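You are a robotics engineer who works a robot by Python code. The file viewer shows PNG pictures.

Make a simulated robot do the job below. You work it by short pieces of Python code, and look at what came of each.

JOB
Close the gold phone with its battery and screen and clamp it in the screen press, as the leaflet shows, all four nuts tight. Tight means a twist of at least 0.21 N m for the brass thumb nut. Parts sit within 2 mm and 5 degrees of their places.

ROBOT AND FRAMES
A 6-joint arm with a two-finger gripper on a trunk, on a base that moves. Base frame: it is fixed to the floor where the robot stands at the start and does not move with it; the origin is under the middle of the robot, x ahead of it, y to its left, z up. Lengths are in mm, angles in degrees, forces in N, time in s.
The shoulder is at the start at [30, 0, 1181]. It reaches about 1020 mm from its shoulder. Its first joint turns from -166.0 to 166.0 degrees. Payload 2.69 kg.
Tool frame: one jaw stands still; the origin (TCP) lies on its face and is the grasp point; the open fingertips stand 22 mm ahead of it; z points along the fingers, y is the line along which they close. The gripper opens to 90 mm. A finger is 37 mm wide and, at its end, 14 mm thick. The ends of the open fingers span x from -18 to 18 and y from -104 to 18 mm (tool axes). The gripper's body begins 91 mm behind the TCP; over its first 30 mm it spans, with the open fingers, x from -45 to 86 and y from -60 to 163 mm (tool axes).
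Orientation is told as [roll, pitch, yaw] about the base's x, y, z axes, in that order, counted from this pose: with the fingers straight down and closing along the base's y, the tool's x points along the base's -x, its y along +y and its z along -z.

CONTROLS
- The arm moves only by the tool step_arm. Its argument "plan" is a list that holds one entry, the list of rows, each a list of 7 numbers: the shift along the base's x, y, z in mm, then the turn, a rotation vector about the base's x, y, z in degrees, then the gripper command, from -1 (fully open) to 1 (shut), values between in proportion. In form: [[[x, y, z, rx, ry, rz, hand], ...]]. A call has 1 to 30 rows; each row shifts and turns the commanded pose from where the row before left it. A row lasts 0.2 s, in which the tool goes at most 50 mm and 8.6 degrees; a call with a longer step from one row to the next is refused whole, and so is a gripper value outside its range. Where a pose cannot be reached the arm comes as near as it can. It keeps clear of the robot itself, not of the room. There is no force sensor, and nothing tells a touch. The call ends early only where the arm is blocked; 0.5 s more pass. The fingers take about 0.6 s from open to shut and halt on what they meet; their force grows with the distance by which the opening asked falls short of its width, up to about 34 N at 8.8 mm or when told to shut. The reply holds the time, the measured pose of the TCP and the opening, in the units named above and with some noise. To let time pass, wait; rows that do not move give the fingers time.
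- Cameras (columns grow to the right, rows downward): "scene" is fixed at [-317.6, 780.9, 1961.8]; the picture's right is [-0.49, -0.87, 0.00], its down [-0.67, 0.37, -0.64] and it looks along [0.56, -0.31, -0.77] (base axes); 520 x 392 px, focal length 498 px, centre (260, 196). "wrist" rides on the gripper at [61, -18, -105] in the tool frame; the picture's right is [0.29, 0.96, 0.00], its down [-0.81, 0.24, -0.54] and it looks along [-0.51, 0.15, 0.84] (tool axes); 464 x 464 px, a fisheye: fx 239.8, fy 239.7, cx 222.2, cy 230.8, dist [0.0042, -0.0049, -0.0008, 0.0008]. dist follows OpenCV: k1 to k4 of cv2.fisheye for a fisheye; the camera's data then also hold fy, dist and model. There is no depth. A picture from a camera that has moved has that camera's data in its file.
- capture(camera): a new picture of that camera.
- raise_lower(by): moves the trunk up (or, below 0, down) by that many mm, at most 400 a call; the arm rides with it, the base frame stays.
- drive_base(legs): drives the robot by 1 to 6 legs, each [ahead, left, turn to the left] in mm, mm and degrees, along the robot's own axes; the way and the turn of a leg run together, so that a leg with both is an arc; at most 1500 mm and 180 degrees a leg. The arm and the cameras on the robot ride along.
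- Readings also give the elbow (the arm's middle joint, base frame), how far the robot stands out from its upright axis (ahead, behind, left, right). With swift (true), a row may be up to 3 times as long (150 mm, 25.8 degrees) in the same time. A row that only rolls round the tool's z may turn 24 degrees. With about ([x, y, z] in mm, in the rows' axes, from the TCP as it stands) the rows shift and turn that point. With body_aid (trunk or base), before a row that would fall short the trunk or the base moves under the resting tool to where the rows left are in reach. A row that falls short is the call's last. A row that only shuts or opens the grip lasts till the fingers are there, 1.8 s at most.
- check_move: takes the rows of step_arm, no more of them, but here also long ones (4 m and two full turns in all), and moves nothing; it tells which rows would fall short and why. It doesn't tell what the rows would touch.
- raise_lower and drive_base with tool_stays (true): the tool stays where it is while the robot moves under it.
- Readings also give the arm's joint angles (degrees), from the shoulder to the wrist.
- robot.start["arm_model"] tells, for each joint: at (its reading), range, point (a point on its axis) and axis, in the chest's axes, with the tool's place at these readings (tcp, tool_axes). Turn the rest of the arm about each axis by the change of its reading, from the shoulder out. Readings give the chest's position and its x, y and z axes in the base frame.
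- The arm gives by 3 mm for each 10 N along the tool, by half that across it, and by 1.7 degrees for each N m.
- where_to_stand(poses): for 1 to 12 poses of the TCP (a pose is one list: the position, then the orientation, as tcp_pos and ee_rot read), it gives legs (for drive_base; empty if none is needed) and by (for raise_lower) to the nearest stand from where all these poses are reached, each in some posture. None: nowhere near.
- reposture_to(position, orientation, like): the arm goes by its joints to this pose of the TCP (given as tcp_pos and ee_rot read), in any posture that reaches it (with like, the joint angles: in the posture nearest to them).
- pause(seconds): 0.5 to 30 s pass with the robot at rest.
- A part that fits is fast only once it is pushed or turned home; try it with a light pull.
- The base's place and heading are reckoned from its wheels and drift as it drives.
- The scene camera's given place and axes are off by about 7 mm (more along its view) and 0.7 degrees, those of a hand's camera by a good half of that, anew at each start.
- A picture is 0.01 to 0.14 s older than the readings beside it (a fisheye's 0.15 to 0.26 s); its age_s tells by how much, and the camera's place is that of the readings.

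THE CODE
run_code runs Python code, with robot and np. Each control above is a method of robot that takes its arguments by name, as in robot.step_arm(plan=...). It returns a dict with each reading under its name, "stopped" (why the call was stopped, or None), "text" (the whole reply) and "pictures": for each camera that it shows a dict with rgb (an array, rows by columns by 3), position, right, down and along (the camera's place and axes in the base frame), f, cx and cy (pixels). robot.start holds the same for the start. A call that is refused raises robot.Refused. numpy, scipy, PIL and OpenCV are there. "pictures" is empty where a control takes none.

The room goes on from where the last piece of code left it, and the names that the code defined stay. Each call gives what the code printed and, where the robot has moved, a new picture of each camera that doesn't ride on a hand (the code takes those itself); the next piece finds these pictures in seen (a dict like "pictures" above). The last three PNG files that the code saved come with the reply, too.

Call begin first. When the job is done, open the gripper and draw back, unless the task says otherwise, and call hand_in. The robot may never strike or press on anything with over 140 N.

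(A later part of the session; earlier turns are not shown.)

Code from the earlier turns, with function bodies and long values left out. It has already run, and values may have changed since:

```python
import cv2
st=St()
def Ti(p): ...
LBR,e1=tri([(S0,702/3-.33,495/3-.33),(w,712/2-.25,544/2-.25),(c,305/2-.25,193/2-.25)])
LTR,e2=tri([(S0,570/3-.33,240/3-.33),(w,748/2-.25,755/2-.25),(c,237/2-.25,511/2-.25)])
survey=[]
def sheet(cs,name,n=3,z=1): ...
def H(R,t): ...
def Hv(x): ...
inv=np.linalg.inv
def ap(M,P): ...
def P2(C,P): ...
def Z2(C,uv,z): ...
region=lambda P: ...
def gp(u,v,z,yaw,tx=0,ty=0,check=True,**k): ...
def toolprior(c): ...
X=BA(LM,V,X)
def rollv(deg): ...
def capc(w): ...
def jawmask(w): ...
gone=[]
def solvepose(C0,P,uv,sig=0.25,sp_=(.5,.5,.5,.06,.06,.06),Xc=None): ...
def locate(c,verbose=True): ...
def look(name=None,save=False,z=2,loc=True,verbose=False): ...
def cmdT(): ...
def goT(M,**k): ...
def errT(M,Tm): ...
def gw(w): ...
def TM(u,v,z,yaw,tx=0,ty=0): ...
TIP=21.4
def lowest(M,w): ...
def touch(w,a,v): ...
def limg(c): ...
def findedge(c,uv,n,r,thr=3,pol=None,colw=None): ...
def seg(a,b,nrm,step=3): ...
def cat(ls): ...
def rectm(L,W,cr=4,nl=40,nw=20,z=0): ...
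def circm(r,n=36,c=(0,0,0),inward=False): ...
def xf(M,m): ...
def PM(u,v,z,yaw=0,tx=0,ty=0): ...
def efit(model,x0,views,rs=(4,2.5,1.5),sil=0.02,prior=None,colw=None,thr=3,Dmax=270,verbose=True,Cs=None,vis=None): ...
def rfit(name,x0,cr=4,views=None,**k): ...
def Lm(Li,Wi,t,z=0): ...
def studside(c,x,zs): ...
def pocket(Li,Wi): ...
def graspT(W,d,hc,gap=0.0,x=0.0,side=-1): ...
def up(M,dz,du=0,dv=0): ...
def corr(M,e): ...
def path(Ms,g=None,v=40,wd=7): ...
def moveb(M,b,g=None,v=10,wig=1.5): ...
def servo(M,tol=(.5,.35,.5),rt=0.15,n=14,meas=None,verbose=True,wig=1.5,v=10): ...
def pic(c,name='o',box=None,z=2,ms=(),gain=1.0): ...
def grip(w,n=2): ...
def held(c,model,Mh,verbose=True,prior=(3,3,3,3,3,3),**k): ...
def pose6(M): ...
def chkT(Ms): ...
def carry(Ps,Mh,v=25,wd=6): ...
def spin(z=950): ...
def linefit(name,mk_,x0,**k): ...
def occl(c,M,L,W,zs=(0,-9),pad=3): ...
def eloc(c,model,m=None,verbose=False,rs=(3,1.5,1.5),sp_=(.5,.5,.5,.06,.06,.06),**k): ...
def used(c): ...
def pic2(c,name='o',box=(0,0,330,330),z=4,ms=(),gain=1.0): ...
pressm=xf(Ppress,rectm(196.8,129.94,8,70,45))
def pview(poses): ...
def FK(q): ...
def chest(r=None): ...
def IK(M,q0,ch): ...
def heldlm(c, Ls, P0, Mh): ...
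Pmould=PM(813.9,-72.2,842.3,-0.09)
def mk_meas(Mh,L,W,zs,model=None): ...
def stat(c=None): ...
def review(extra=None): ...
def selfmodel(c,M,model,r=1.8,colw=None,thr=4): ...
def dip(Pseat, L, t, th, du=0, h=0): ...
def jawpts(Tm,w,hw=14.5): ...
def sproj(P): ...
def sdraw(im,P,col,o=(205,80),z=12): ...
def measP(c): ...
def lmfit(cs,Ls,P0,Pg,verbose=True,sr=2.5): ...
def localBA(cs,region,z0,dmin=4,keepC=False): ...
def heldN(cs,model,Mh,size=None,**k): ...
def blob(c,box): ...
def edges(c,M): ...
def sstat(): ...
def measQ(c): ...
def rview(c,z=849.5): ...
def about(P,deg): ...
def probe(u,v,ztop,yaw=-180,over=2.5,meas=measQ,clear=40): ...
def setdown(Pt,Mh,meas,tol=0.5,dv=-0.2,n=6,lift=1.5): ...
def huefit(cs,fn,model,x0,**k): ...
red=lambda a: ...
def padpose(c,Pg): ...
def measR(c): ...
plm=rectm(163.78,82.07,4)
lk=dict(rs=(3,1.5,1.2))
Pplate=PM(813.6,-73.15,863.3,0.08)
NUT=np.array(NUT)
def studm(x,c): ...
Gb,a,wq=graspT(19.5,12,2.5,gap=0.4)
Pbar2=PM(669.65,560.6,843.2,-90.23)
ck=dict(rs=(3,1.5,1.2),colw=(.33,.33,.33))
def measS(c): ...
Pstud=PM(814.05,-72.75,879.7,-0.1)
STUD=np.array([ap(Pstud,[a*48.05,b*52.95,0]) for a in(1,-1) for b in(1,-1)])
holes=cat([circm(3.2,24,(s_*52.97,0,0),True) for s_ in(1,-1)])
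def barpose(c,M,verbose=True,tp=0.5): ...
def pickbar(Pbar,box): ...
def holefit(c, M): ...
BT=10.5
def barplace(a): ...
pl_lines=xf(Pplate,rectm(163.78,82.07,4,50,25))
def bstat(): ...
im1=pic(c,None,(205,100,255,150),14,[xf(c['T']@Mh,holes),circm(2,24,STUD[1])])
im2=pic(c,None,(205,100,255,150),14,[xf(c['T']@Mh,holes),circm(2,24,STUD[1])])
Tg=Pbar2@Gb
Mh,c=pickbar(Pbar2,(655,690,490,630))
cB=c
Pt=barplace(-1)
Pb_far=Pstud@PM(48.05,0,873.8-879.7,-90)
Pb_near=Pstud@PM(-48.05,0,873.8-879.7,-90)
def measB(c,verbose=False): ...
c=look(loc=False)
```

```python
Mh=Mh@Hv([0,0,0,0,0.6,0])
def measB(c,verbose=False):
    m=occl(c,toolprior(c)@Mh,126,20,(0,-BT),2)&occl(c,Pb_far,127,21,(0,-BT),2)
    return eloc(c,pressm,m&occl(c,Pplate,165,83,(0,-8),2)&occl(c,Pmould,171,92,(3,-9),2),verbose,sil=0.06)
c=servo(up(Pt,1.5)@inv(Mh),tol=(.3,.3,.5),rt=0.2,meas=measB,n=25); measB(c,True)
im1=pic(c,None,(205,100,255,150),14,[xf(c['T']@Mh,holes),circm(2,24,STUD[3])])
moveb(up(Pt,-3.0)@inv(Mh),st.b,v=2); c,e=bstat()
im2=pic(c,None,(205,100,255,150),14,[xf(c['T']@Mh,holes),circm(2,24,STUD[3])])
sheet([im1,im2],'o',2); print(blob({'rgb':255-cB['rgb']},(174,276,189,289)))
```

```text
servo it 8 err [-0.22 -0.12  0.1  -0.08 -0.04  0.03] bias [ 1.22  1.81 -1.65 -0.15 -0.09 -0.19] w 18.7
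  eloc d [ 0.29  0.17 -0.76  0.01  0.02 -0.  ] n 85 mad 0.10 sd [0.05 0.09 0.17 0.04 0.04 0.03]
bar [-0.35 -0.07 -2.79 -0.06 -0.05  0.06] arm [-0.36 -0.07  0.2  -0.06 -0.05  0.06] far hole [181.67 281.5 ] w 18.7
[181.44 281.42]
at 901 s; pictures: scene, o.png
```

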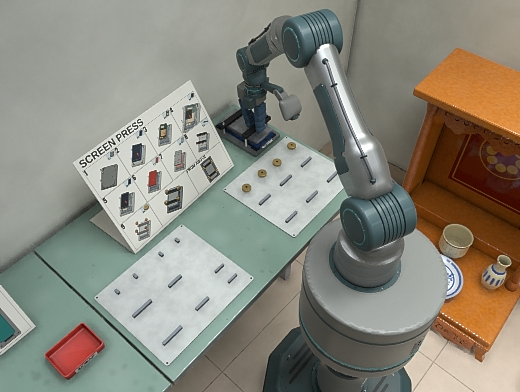

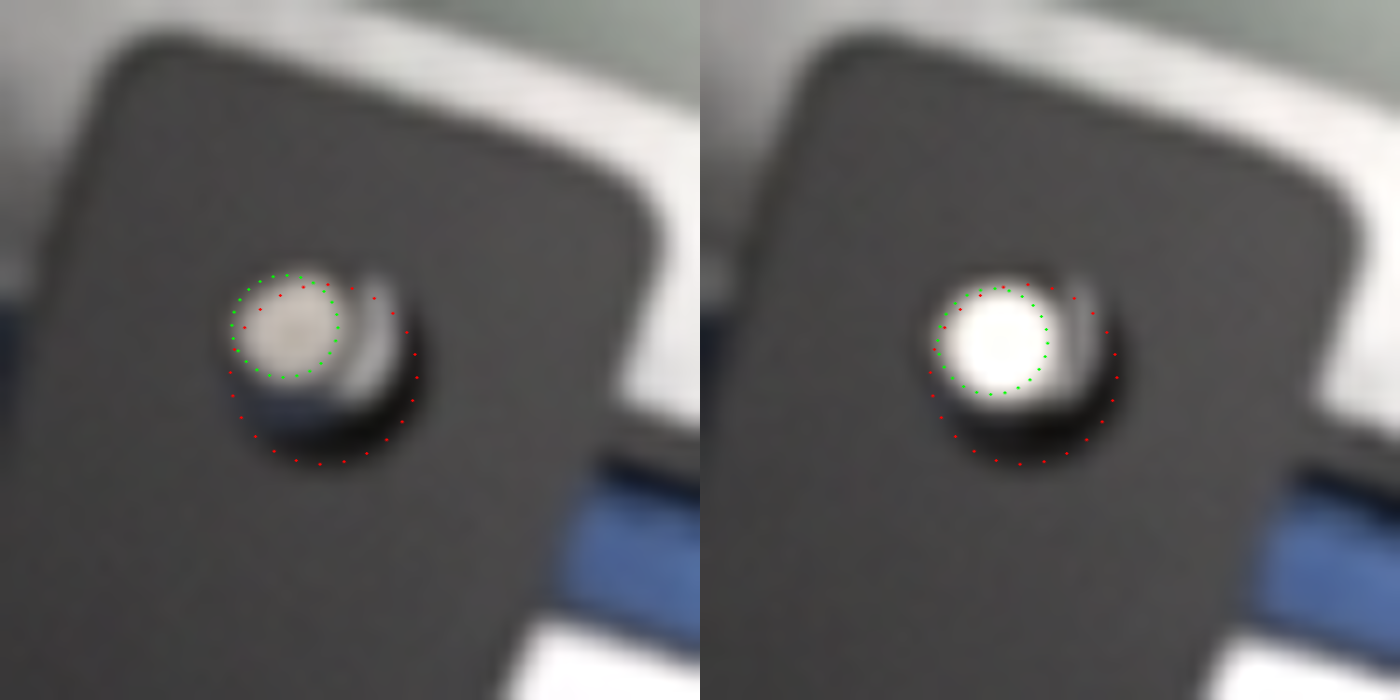

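```python
for dz in (-7.5,-12.3):
    moveb(up(Pt,dz)@inv(Mh),st.b,v=2.5); c,e=bstat()
    assert e[2]<dz+2
grip(27,3); c,e=bstat()
path([up(cmdT(),0.5,-1.2),up(cmdT(),20,-1.2)],v=4); path([up(cmdT(),50,-10)],v=15); grip(45)
def mstack(c): return occl(c,Pb_near,127,21,(7,-BT),2)&occl(c,Pb_far,127,21,(7,-BT),2)&occl(c,Pplate,165,83,(0,-8),2)&occl(c,Pmould,171,92,(3,-9),2)
def measN(c,verbose=False): return eloc(c,pressm,mstack(c),verbose,sil=0.06)
cs=pview([(800,-60,925,90),(840,-40,925,90),(780,-20,925,90),(800,-100,925,135),(760,-70,925,135),(830,-100,925,120)])
for c in cs: measN(c,True)
for P in (Pb_far,Pb_near):
    efit(lambda x: xf(PM(*x[:4]),rectm(x[4],x[5],3,50,8)),[*P[:3,3],-90.1,125.4,19.5],cs,**ck)
efit(lambda x: xf(PM(*x),plm),[813.6,-73.15,863.3,0],cs,vis=lambda c,P,uv:(abs(abs(P[:,0]-814)-48)>22),**lk)
sheet(cs,'o',3,1.3)
```

```text
bar [-0.65 -0.52 -7.06 -0.08 -0.16  0.05] arm [-0.68 -0.51  0.41 -0.08 -0.16  0.05] far hole [182.31 283.03] w 18.7
bar [  0.26   0.56 -12.3   -0.02  -0.1    0.07] arm [ 0.25  0.56 -0.02 -0.02 -0.1   0.07] far hole [176.66 281.45] w 18.7
bar [  0.29   1.   -12.37   0.01  -0.02   0.01] arm [ 0.28  1.   -0.07  0.01 -0.02  0.01] far hole [178.63 280.49] w 26.7
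  eloc d [ 0.16  0.52 -0.22 -0.02  0.02  0.02] n 62 mad 0.13 sd [0.07 0.12 0.11 0.04 0.04 0.03]
  eloc d [ 0.06  0.06 -1.08 -0.02  0.02  0.04] n 77 mad 0.10 sd [0.08 0.1  0.11 0.04 0.04 0.03]
  eloc d [ 0.9   0.19 -1.05 -0.    0.03  0.02] n 73 mad 0.13 sd [0.08 0.14 0.09 0.04 0.04 0.03]
  eloc d [-0.54 -0.35  0.11 -0.   -0.01  0.01] n 93 mad 0.08 sd [0.08 0.08 0.12 0.04 0.04 0.03]
  eloc d [-0.57  0.59 -0.23 -0.02 -0.01  0.02] n 64 mad 0.15 sd [0.1  0.11 0.11 0.04 0.04 0.03]
  eloc d [-0.34  0.62  0.11 -0.01 -0.01  0.  ] n 81 mad 0.15 sd [0.07 0.09 0.33 0.04 0.04 0.03]
[862.18 -72.15 872.58 -90.79 125.82  19.55] n 348 views 6 mad 0.21 sd [0.02 0.04 0.1  0.02 0.1  0.05]
[765.82 -71.72 872.22 -90.18 126.17  18.86] n 274 views 6 mad 0.18 sd [ 591.65    1.84    0.1     0.03    0.1  1183.31]
[813.3  -73.34 864.15   0.2 ] n 293 views 6 mad 0.26 sd [0.03 0.02 0.05 0.03]
at 918 s; pictures: scene, o.png
```

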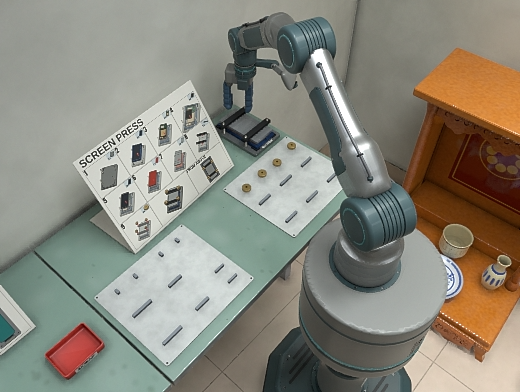

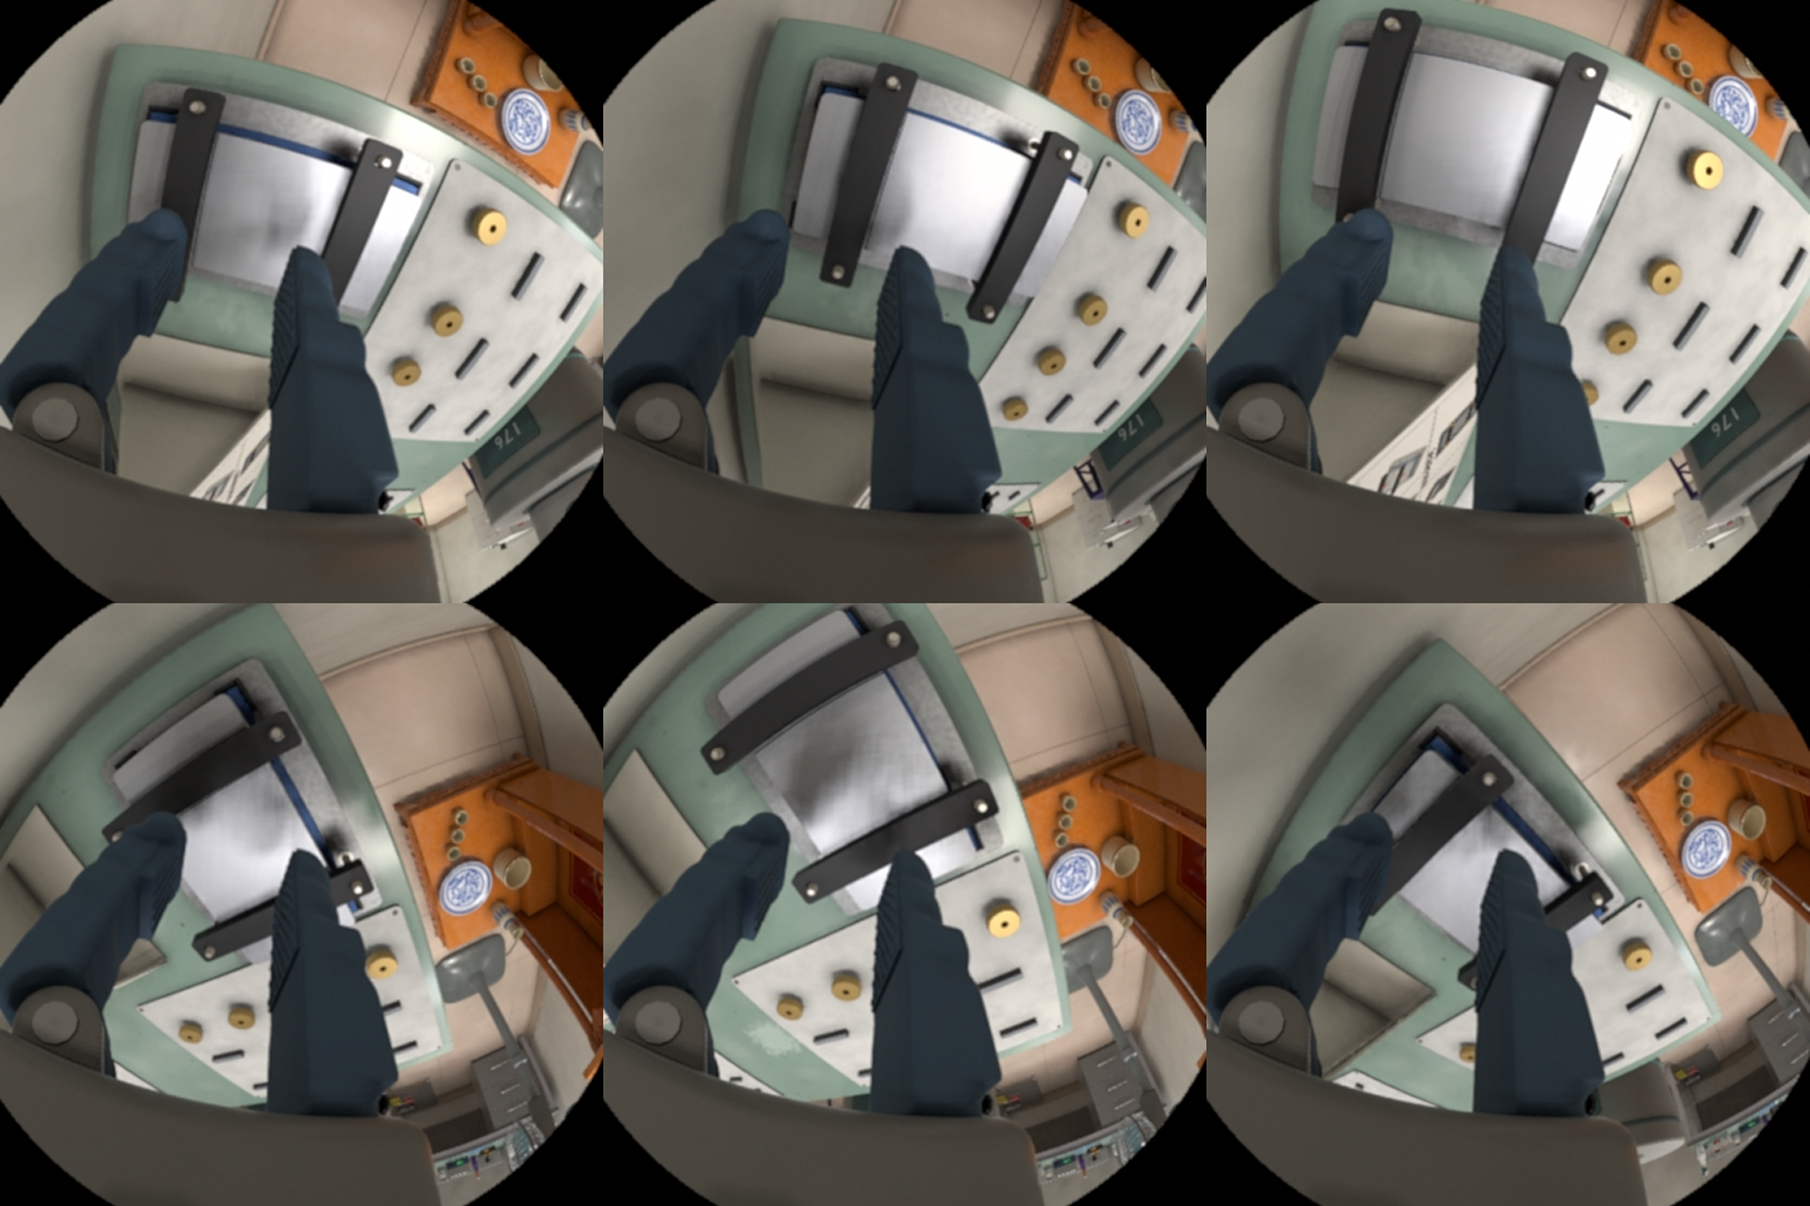

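```python
c=survey[32]
for n,uv in [('skirt top/wall',(890,288)),('skirt top/wall',(1170,440)),('floor line',(880,300)),('floor line',(1160,452))]:
    print(n,Z2(c['C'],np.array(uv)/3-.33,90),Z2(c['C'],np.array(uv)/3-.33,0))
print('leaflet',Ti(LBR),Ti(LTR))
outs=[]
for k,j in [(38,0),(14,0),(20,0),(21,1),(16,3),(15,1),(13,0),(30,3)]:
    cc=survey[k]; u=P2(cc['C'],NUT[j]-[0,0,7]).astype(int); u=np.clip(u,35,428)
    ms=[circm(13.8,40,NUT[j]),circm(13.8,40,[*NUT[j][:2],824.8])]
    outs.append(pic(cc,None,(u[0]-35,u[1]-35,u[0]+35,u[1]+35),6,ms))
sheet(outs,'o',4)
pic(cs[1],'p',(0,0,464,400),3)
```

```text
skirt top/wall [ 961.59 -378.34   90.  ] [ 970.69 -404.17    0.  ]
skirt top/wall [ 958.52 -881.65   90.  ] [ 967.32 -956.37    0.  ]
floor line [ 941.45 -371.62   90.  ] [ 948.6 -396.8    0. ]
floor line [ 933.18 -873.12   90.  ] [ 939.52 -947.01    0.  ]
leaflet [747.05  60.87 823.73] [ 892.17   69.26 1083.03]
at 918 s; pictures: o.png, p.png
```

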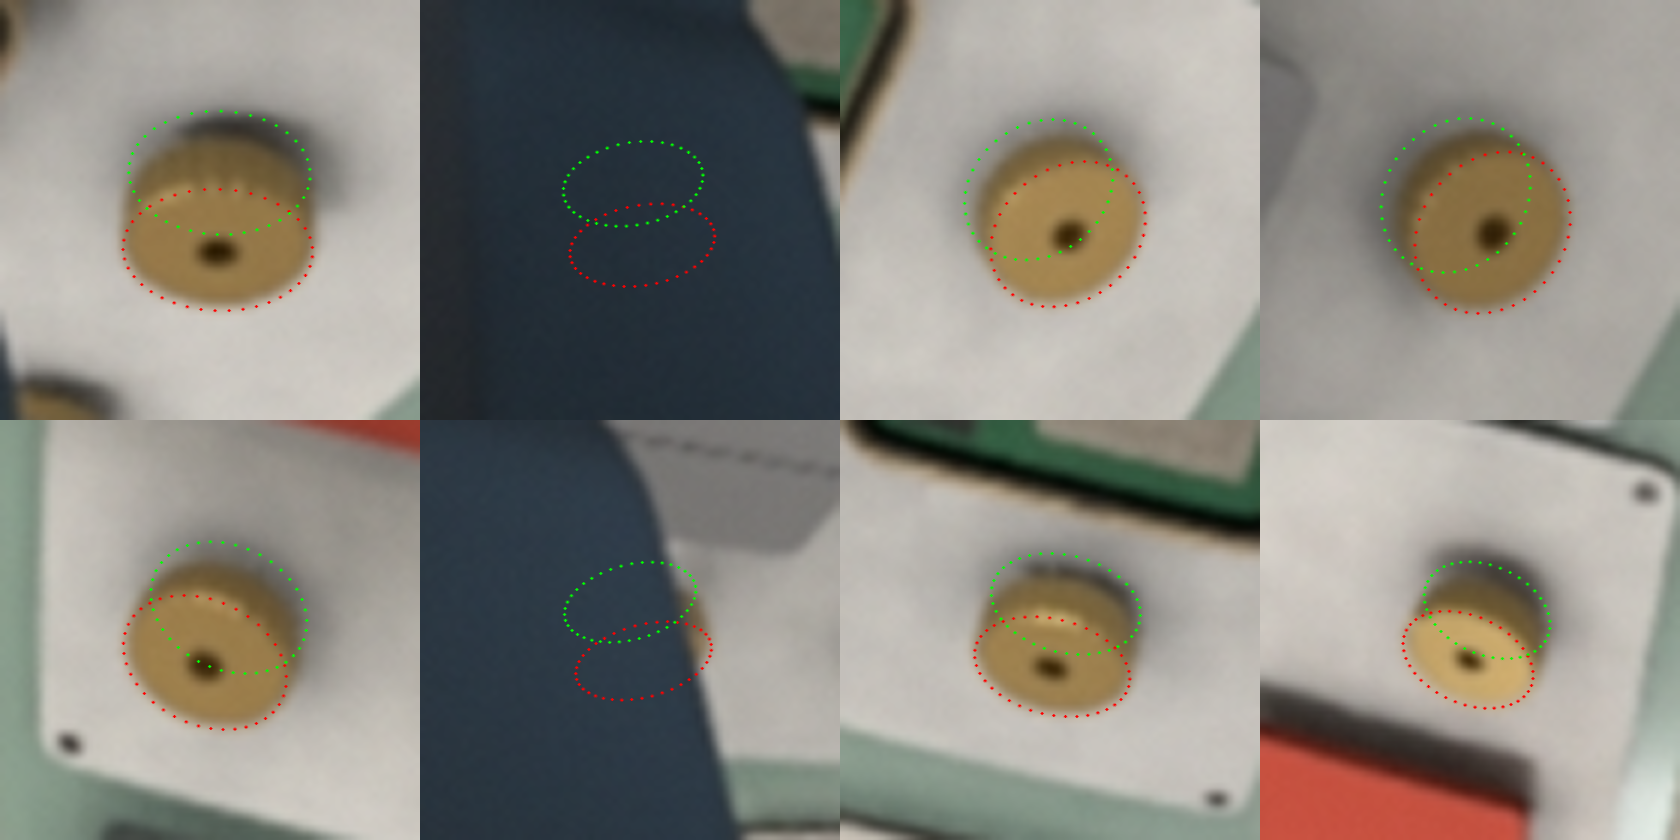

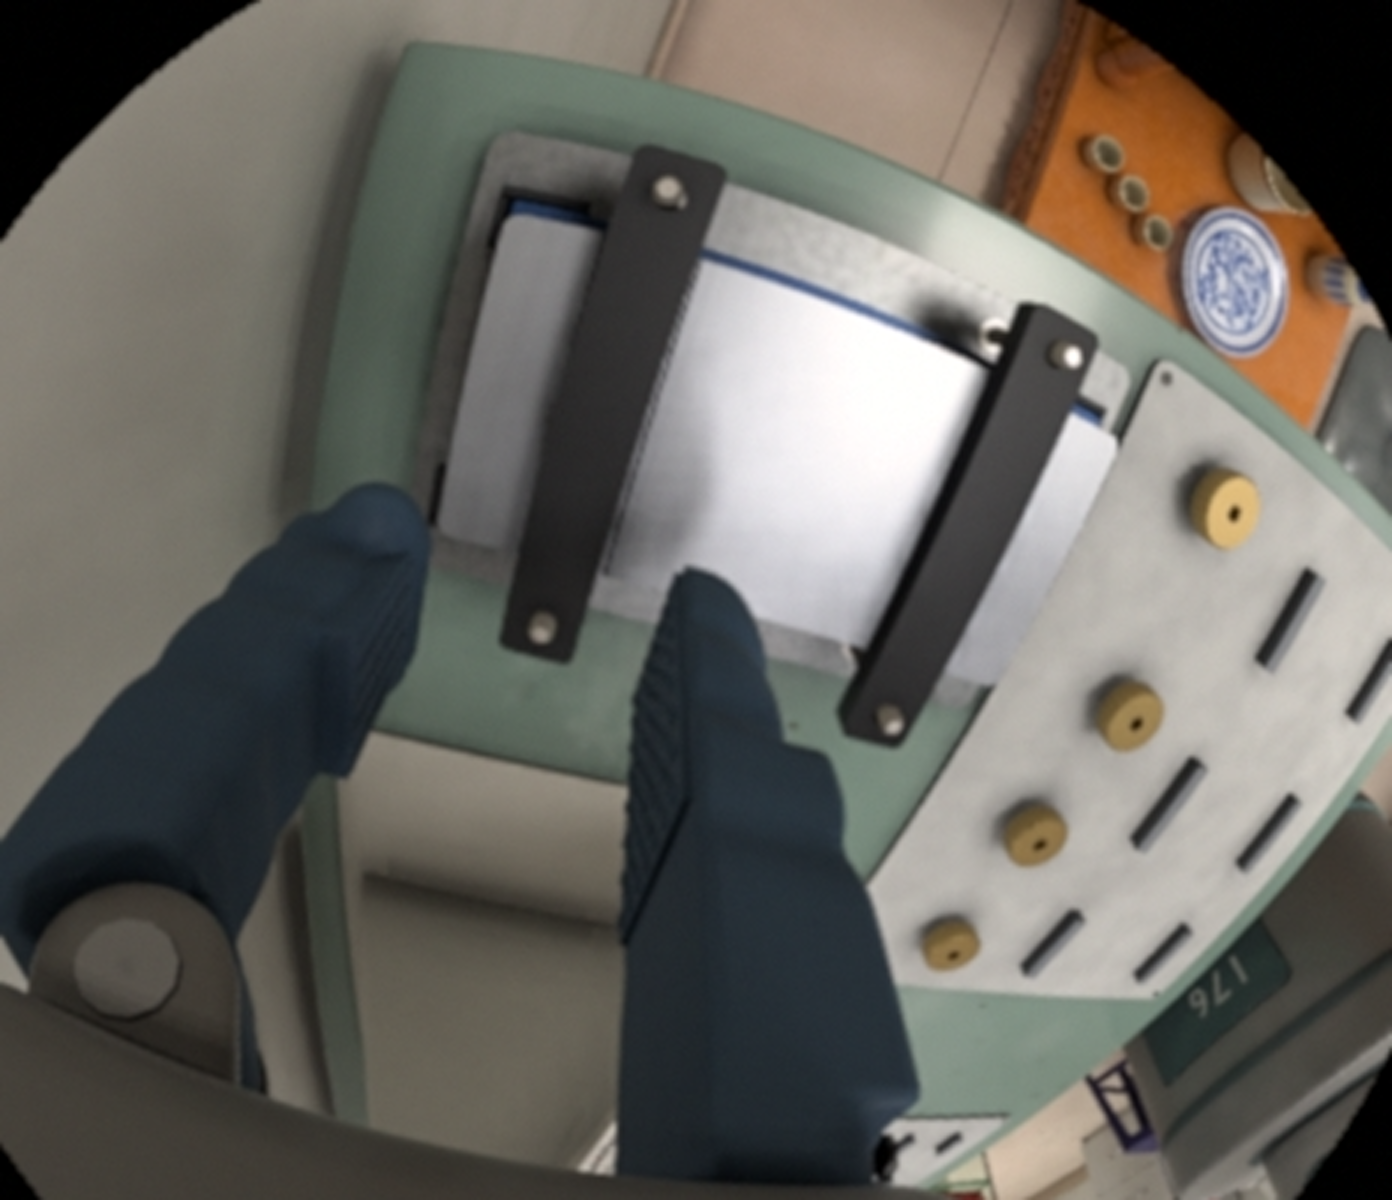

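```python
NR=13.75; NH=14.8
def nutT(yaw,d=13.2,a=0.0,gap=0.0):
    # tool pose in a frame at the nut's top centre
    a=np.radians(a); y=np.array([0,np.cos(a),np.sin(a)]); z=np.array([0,np.sin(a),-np.cos(a)]); R=np.array([np.cross(y,z),y,z]).T
    return PM(0,0,0,yaw)@H(R,np.array([0,NR+gap,0])-z*(TIP-d/np.cos(a)))
print(pose6(nutT(90)),pose6(TM(0,0,0,90)))
brass=lambda a:a[...,0]-a[...,2]
def nutfit(c,P,fixz=True,verbose=True,m=None):
    # top centre of a nut from its hole, in the table frame
    d=dict(c); d['m']=np.ones((464,464),np.uint8)
    x=efit(lambda x: circm(x[2],24,(x[0],x[1],P[2]),True),[P[0],P[1],2.55],[d],colw=(-.5,-.4,-.1),sil=1,rs=(3,2,1.5),prior=(3,3,.1),verbose=False)
    if verbose: print('  nut hole',x,'n',len(efit.e),'mad %.2f'%np.median(abs(efit.e)))
    return np.array([x[0],x[1],P[2]])
def measNut(P):
    def f(c):
        locate(c,False); q=nutfit(c,P,verbose=False); c['T']=up(c['T'],0,*(P-q)[:2]); c['C']=c['T']@X; f.d=P-q; return c['T']
    return f
NUT[:,2]=839.7
gp(720,-90,940,90); grip(36)
j=3; Tg=PM(*NUT[j])@nutT(90,gap=0.4)
chkT([up(Tg,50),Tg]); path([up(Tg,50)],v=20); path([up(Tg,22)],v=10); c=look(verbose=True); st.b=errT(c['T'],cmdT())
meas=measNut(NUT[j])
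c=servo(up(Tg,16,-1),tol=(.7,.7,.8),rt=.4,meas=meas); print(meas.d)
moveb(up(Tg,1.5,-1),st.b,v=3); c=look(loc=False); meas(c); print(errT(c['T'],Tg),meas.d); st.b=st.b+0.5*(errT(c['T'],cmdT())-st.b)
pic2(c,box=(100,80,330,310),z=5,ms=[circm(NR,48,NUT[j])])
```

```text
[-13.75   0.     8.2  180.     0.   -90.  ] [   0.    0.    0. -180.    0.  -90.]
  loc n 4 med 0.11 dx [ 0.58 -1.18  0.14]
servo it 1 err [-0.45 -0.58 -0.34  0.12  0.17  0.03] bias [ 2.07  2.47 -1.29 -0.15 -0.1  -0.27] w 36.0
[-0.09  0.19  0.  ]
[-0.15 -1.06  1.65  0.08  0.19  0.13] [-0.15  0.23  0.  ]
at 926 s; pictures: scene, o.png
```

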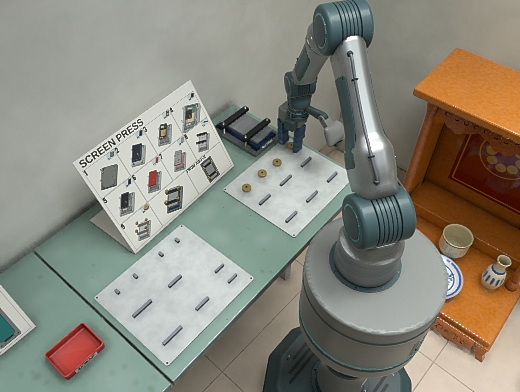

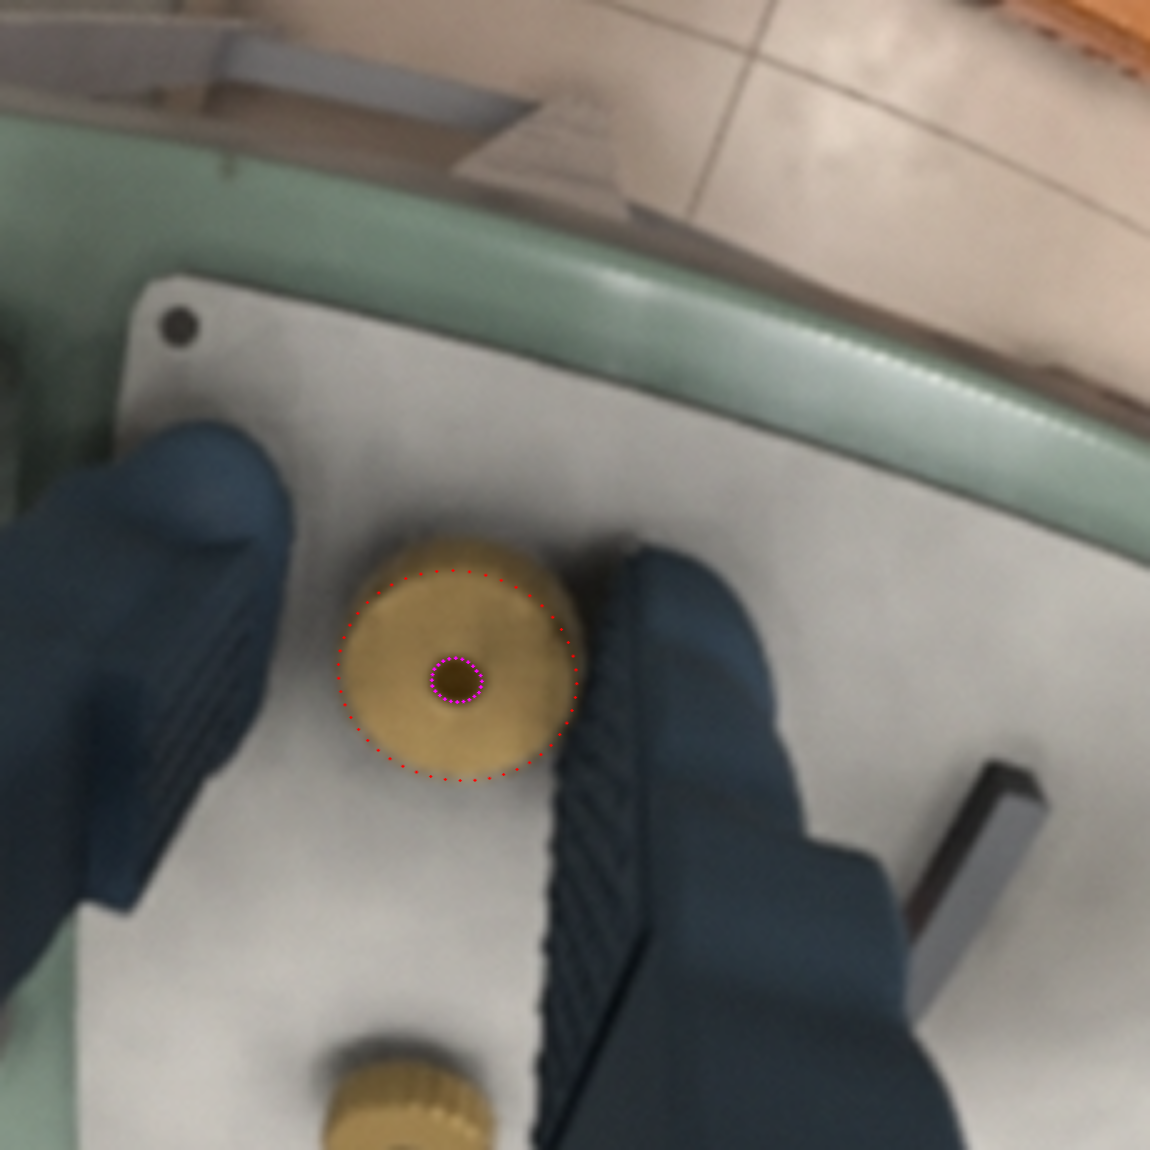

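```python
def sub(m,sel): return tuple(x[sel] for x in m)
def nutmodel():
    # frame: nut top centre, axes as the tool's yaw with z up; camera toward -x
    t=circm(NR,72); b=circm(NR,72,(0,0,-9.8)); h=circm(2.55,24,inward=True)
    return cat([sub(t,(t[0][:,0]>6)),sub(b,b[0][:,0]<-8),h])
def nuttrack(c,nm,Mh,verbose=True,tp=4):
    d=dict(c); d['m']=np.ones((464,464),np.uint8); d['lg']=np.repeat(cv2.GaussianBlur(brass(c['rgb'].astype(np.float32)),(0,0),0.5)[...,None],3,2); Tt=c['T']
    x=efit(lambda x: xf(Tt@Mh@Hv(np.r_[x,0]),nm),np.zeros(5),[d],prior=(2,2,1,tp,tp),sil=1,rs=(3,1.5,1.2),colw=None,verbose=False)
    if verbose: print('  nut d',x,'n',len(efit.e),'mad %.2f'%np.median(abs(efit.e)),'sd',efit.sd)
    return Mh@Hv(np.r_[x,0])
def picknut(j):
    Pn=PM(*NUT[j],90); Tg=PM(*NUT[j])@nutT(90,gap=0.3); meas=measNut(NUT[j])
    c=servo(Tg,tol=(.4,.6,.4),rt=.3,meas=meas,n=20); print(lowest(c['T'],27),meas.d)
    d=dict(c); d['m']=np.ones((464,464),np.uint8); d['lg']=np.repeat(cv2.GaussianBlur(brass(c['rgb'].astype(np.float32)),(0,0),0.5)[...,None],3,2)
    nm=selfmodel(d,Pn,nutmodel(),r=2.5); Mh=nuttrack(c,nm,inv(c['T'])@Pn); c0=c
    gone.append((NUT[j][0]-20,NUT[j][0]+20,NUT[j][1]-20,NUT[j][1]+20))
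    grip(27.5); c=look(loc=False); Mh=nuttrack(c,nm,Mh); print(c['w'])
    grip(23); c=look(loc=False); Mh=nuttrack(c,nm,Mh); print(c['w'])
    path([up(cmdT(),14)],v=4); c=look(loc=False); Mh=nuttrack(c,nm,Mh); print(c['w'],pose6(c['T']@Mh),'in tool',pose6(Mh))
    return Mh,nm,c,c0
Mh,nm,c,c0=picknut(3); cB=c
sheet([pic(q,None,(150,170,240,260),9,[xf(q['T']@M,nm)]) for q,M in((c0,inv(c0['T'])@PM(*NUT[3],90)),(c,Mh))],'o',2)
```

```text
servo it 5 err [-0.06  0.55  0.11 -0.09  0.12  0.01] bias [ 0.94  2.7  -1.71 -0.17  0.02 -0.09] w 36.0
(np.float64(826.5797365940591), np.float64(832.3928069365445)) [-0.74  0.05  0.  ]
  nut d [-0.02  0.02  0.07 -0.37  0.3 ] n 56 mad 0.04 sd [0.11 0.08 0.21 0.89 0.7 ]
  nut d [ 0.38  0.48  0.32 -1.13 -1.68] n 56 mad 0.15 sd [0.12 0.1  0.22 1.08 0.79]
28.1
  nut d [-0.59  0.44 -0.28 -1.65 -0.7 ] n 56 mad 0.19 sd [0.12 0.1  0.22 1.09 0.79]
26.9
  nut d [-0.05 -0.02 -0.37 -0.75 -1.07] n 56 mad 0.17 sd [0.13 0.1  0.22 1.07 0.81]
26.9 [ 650.03 -115.56  854.69   -3.83   -3.32   90.15] in tool [  0.79 -13.24   8.57 175.98   3.23 179.89]
at 937 s; pictures: scene, o.png
```

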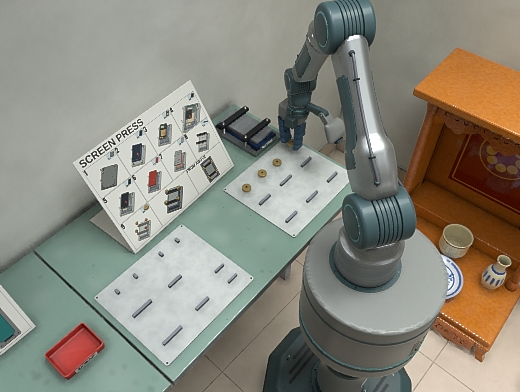

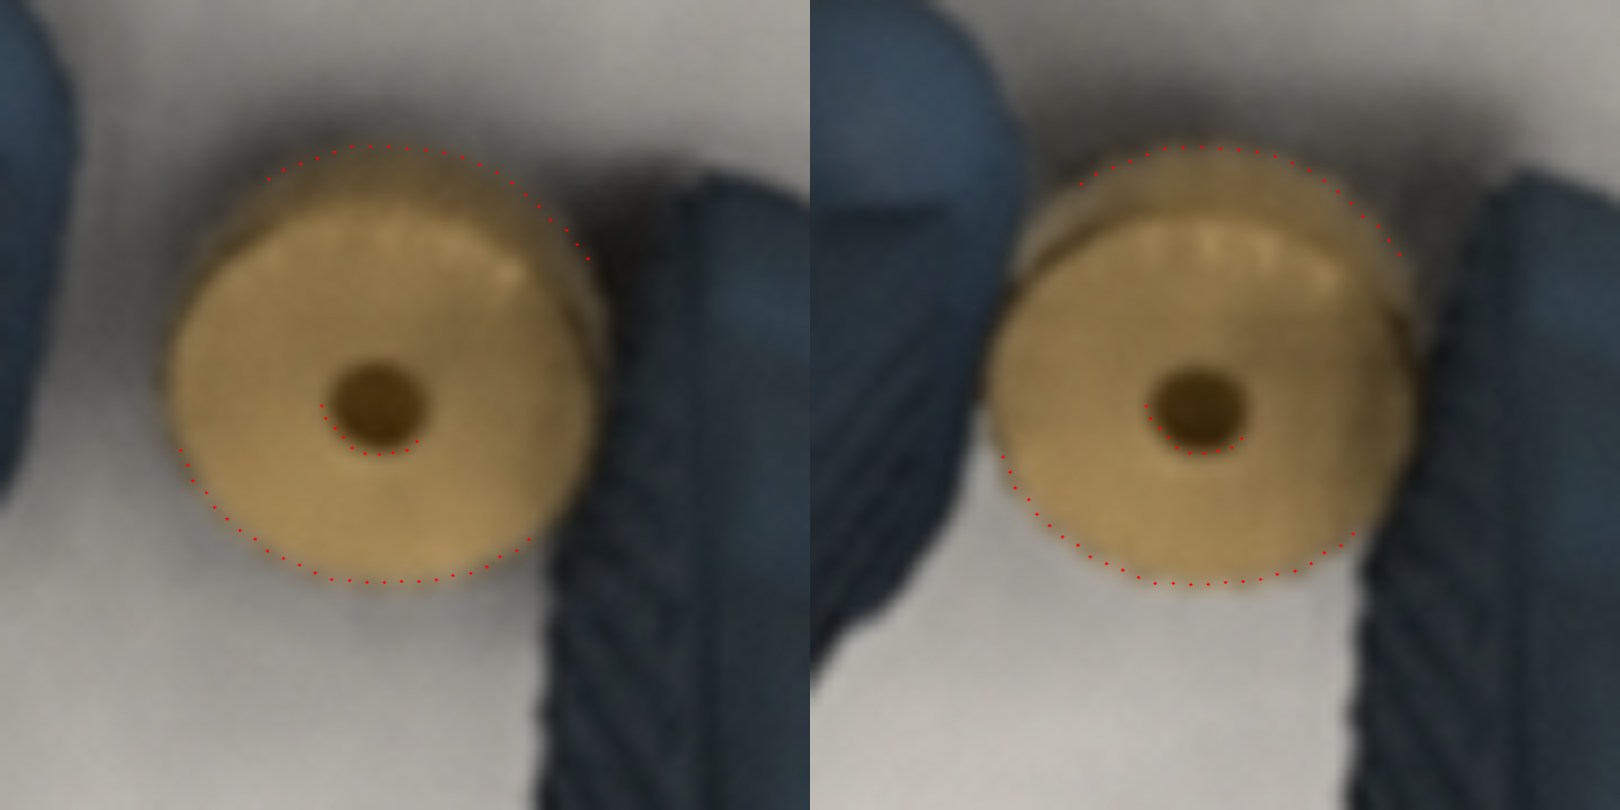

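```python
def nutinhand(c,zt):
    d=dict(c); d['m']=np.ones((464,464),np.uint8); Tt=c['T']
    x=efit(lambda x: xf(Tt,circm(x[2],24,(x[0],x[1],zt),True)),[0.3,-13.4,2.55],[d],colw=(-.5,-.4,-.1),sil=1,rs=(3,2,1.5),prior=(3,3,.1),verbose=False)
    return np.array([x[0],x[1],zt])
zt=(inv(c0['T'])@PM(*NUT[3]))[2,3]; nh=nutinhand(c,zt); print(nh,nutinhand(c0,zt))
def toolfor(P,yaw,nh):
    R=TM(0,0,0,yaw)[:3,:3]; return H(R,np.asarray(P,float)-R@nh)
path([up(cmdT(),60)],v=15); path([toolfor([660,-85,915],100,nh)],v=20); c=look(loc=False)
im1=pic(c,None,(60,0,360,300),3,[circm(NR,48,[*NUT[3][:2],824.8])])
k=3; Pn=STUD[k]+[0,0,NH]
Ms=[toolfor([720,-120,925],125,nh),toolfor(Pn+[0,0,25],140,nh)]; chkT(Ms+[toolfor(Pn,140,nh)]); path(Ms,v=20)
c=look(loc=False); measN(c,True); st.b=errT(c['T'],cmdT()); print(c['q'],nutinhand(c,zt))
moveb(toolfor(Pn+[0,0,6],140,nh),st.b,v=6); c=look(loc=False); measN(c,True); print(ap(c['T'],nh)-Pn)
pic2(c,'p',box=(0,0,464,400),z=3,ms=[pressm,pl_lines,circm(2,24,STUD[2]),circm(2,24,STUD[1])],gain=1.3); sheet([im1],'o',1)
```

```text
[  0.49 -13.38   8.28] [  0.54 -14.13   8.28]
  eloc d [-0.46  0.39  0.28 -0.02 -0.02  0.  ] n 10 mad 0.11 sd [0.25 0.28 0.31 0.04 0.04 0.04]
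[29.1, 44.6, 0.0, 84.6, 0.2, 50.7, -169.4] [  0.52 -13.35   8.28]
  eloc d [-0.81  0.68  0.52 -0.03 -0.03 -0.  ] n 10 mad 0.21 sd [0.26 0.28 0.3  0.04 0.04 0.04]
[0.39 0.74 6.53]
at 943 s; pictures: scene, p.png, o.png
```

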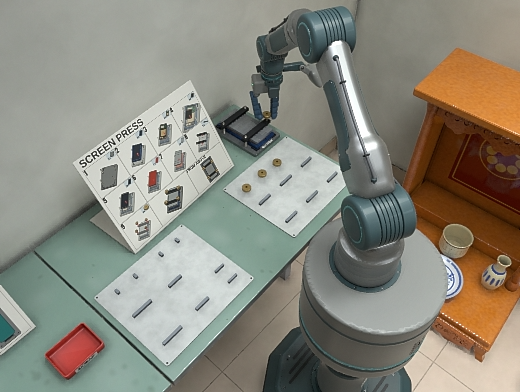

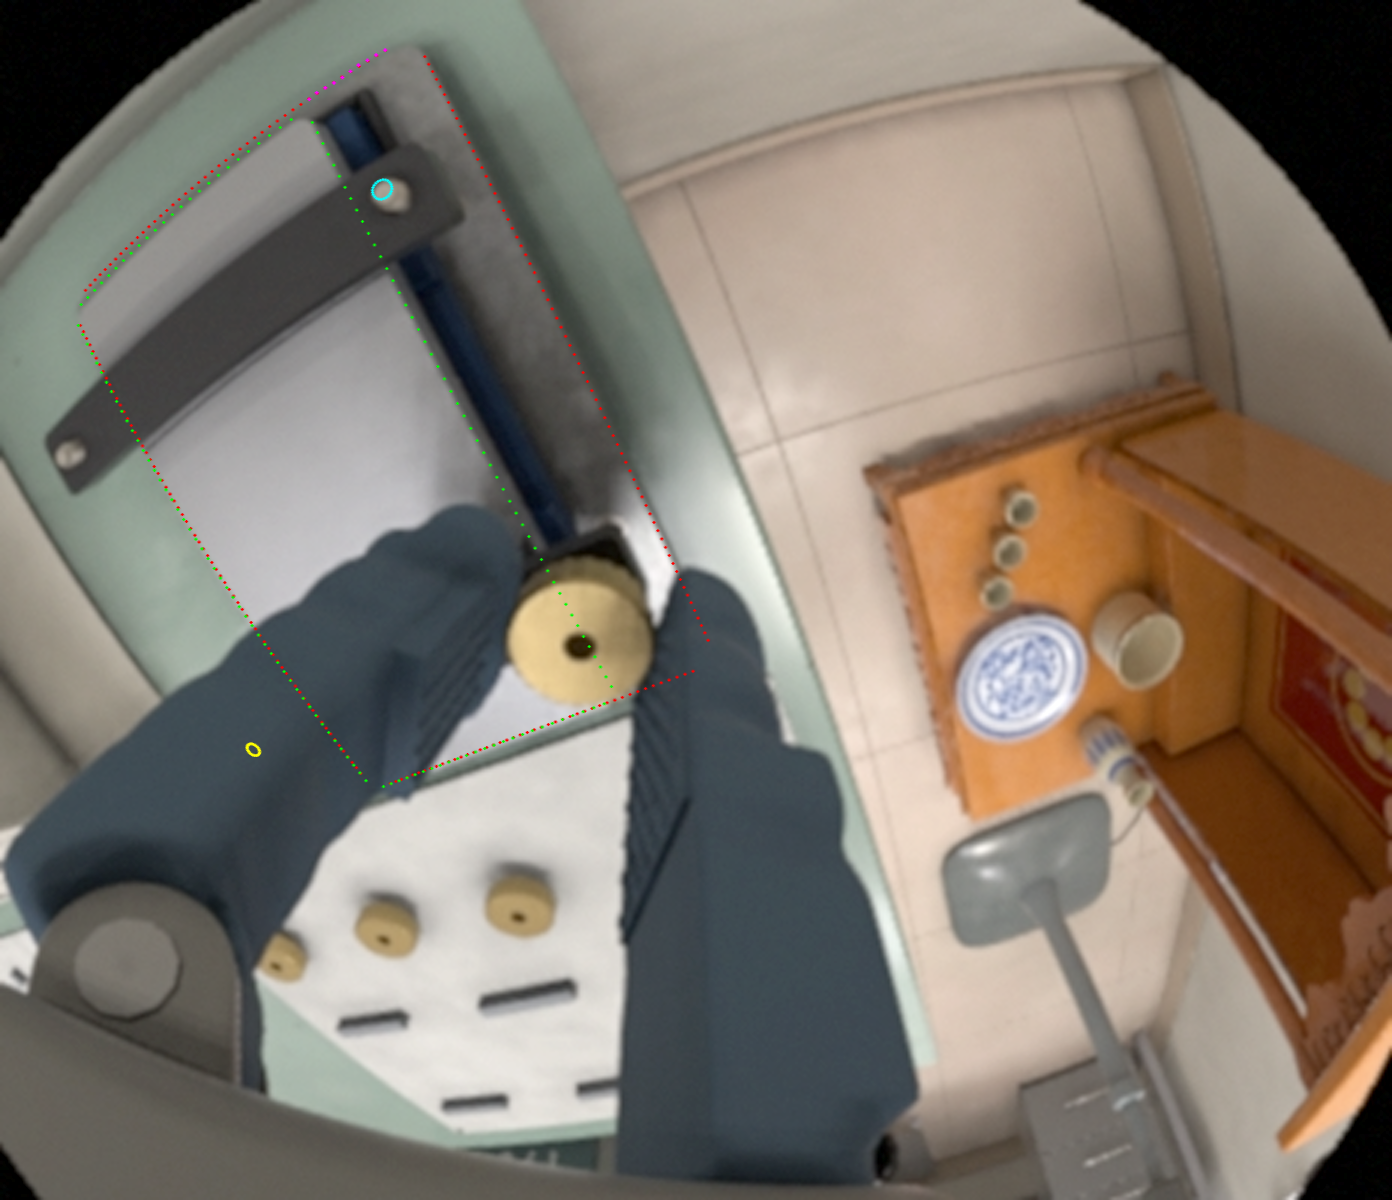

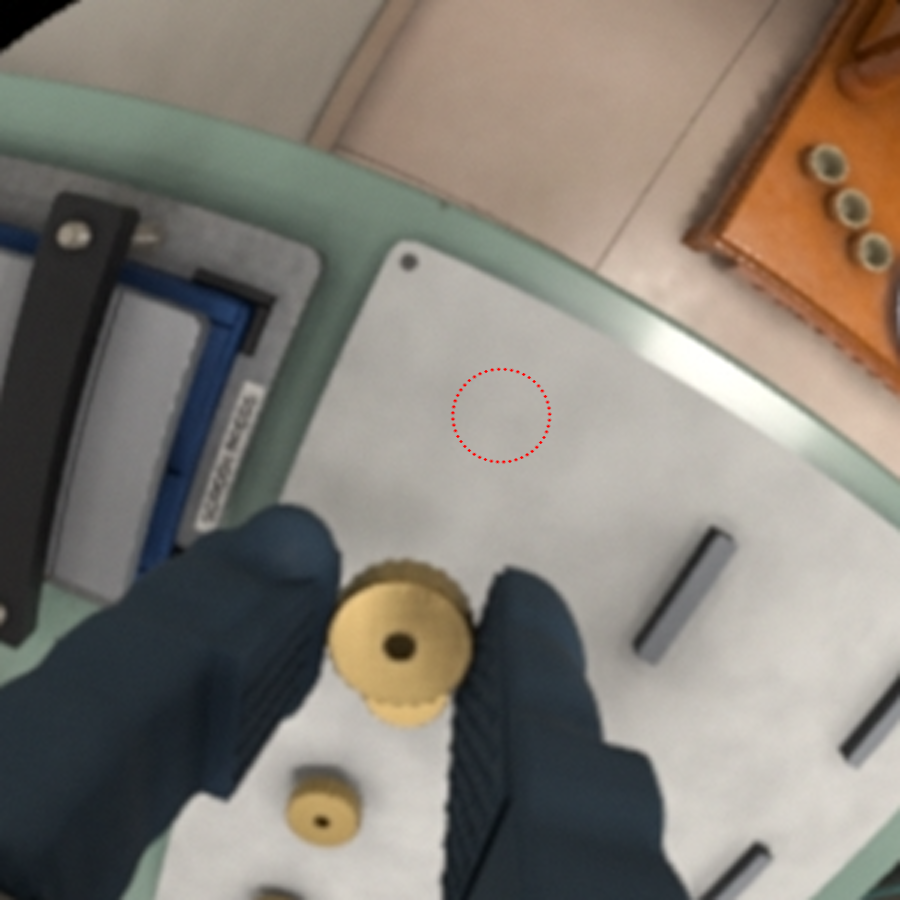

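```python
def hitbox(o,P,M,lo,hi):
    Mi=inv(M); a=ap(Mi,o); b=ap(Mi,P); d=b-a; d=np.where(abs(d)<1e-9,1e-9,d)
    t1=(np.array(lo)-a)/d; t2=(np.array(hi)-a)/d
    tn=np.minimum(t1,t2).max(1); tf=np.maximum(t1,t2).min(1)
    return (tn<tf)&(tn<0.985)&(tf>0)
class Stack: pass
SK=Stack(); SK.D=np.eye(4)   # shift of the whole press since it was mapped
SK.plate=PM(813.5,-73.2,863.3,0.1); SK.bars=[PM(862.1,-72.6,872.7,-90.5),PM(765.9,-72.3,872.7,-90.15)]; SK.nuts={}
def stackmodel():
    ms=[pressm,xf(SK.plate,rectm(163.9,82.2,5,60,30))]+[xf(B,rectm(125.6,19.5,3,44,6)) for B in SK.bars]
    tag=np.concatenate([np.full(len(m[0]),i) for i,m in enumerate(ms)])
    return xf(SK.D,cat(ms)),tag
def stackvis(tag,Pheld=None):
    def vis(c,P,uv):
        o=c['C'][:3,3]; ok=np.ones(len(P),bool); e=1.6; D=SK.D
        ok&=~(hitbox(o,P,D@Pmould,(-85-e,-45-e,-9),(85+e,45+e,3))&(tag<1))
        ok&=~(hitbox(o,P,D@SK.plate,(-82-e,-41-e,-13),(82+e,41+e,0))&(tag<1))
        for i,B in enumerate(SK.bars): ok&=~(hitbox(o,P,D@B,(-63-e,-10-e,-10),(63+e,10+e,0.3))&(tag!=2+i))
        for k_,p in enumerate(STUD):
            ok&=~hitbox(o,P,D@PM(*p),(-4.5,-4.5,-46),(4.5,4.5,1))
            if k_ in SK.nuts: ok&=~hitbox(o,P,D@PM(p[0],p[1],SK.nuts[k_]),(-15,-15,-15),(15,15,1))
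        if Pheld is not None: ok&=~hitbox(o,P,PM(*Pheld),(-15,-15,-15),(15,15,1))
        return ok
    return vis
def measK(c,nh=None,verbose=False,rs=(2.5,1.5,1.2)):
    m,tag=stackmodel(); c['C']=toolprior(c)@X
    o=c['C'][:3,3]; d=o-m[0]; face=(d*m[2]).sum(1)/np.linalg.norm(d,axis=1)
    keep=(face<0.05)|(tag==1)|((tag==0)&(face>0.15))
    m=sub(m,keep); tag=tag[keep]; v=stackvis(tag,None if nh is None else ap(toolprior(c),nh)); ok=v(c,m[0],None)
    return eloc(c,sub(m,ok),None,verbose,rs=rs,sil=1)
for q in cs+[survey[-2],c]:
    T1=q['T'].copy(); measK(q,nh if q is c or q is survey[-2] else None,True); print('     change',q['T'][:3,3]-T1[:3,3])
print(ap(c['T'],nh)-Pn)
pic2(c,'p',box=(0,0,464,400),z=3,ms=[circm(2,24,STUD[0]),circm(2,24,STUD[1])],gain=1.3)
```

```text
eloc d [ 0.11  0.7  -0.07  0.08  0.06  0.04] n 268 mad 0.19 sd [0.05 0.05 0.05 0.03 0.03 0.02]
     change [-0.18  0.05 -0.15]
  eloc d [-0.01  0.43 -1.22 -0.01  0.06 -0.01] n 344 mad 0.22 sd [0.05 0.04 0.05 0.03 0.03 0.02]
     change [-0.37  0.07  0.15]
  eloc d [ 0.9   0.49 -1.07  0.14  0.04  0.09] n 329 mad 0.21 sd [0.05 0.05 0.05 0.03 0.03 0.02]
     change [-0.29 -0.    0.02]
  eloc d [-0.69  0.15  0.11  0.1   0.08 -0.14] n 275 mad 0.30 sd [0.05 0.05 0.07 0.03 0.03 0.02]
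     change [-0.46 -0.25 -0.  ]
  eloc d [-0.34  0.24 -0.71 -0.07  0.01  0.04] n 320 mad 0.25 sd [0.05 0.05 0.06 0.03 0.03 0.02]
     change [0.41 0.08 0.49]
  eloc d [-0.55  0.53  0.74 -0.02  0.08  0.02] n 258 mad 0.18 sd [0.05 0.05 0.07 0.03 0.03 0.02]
     change [-0.02  0.23 -0.62]
  eloc d [ 0.83  0.04  0.06  0.   -0.14 -0.02] n 200 mad 0.21 sd [0.07 0.07 0.15 0.03 0.04 0.03]
     change [ 1.21 -0.56  0.22]
  eloc d [-0.09  0.1   0.56 -0.01 -0.09  0.02] n 175 mad 0.15 sd [0.07 0.06 0.09 0.03 0.03 0.03]
     change [ 0.92 -0.02 -0.03]
[1.31 0.73 6.51]
at 943 s; pictures: p.png
```

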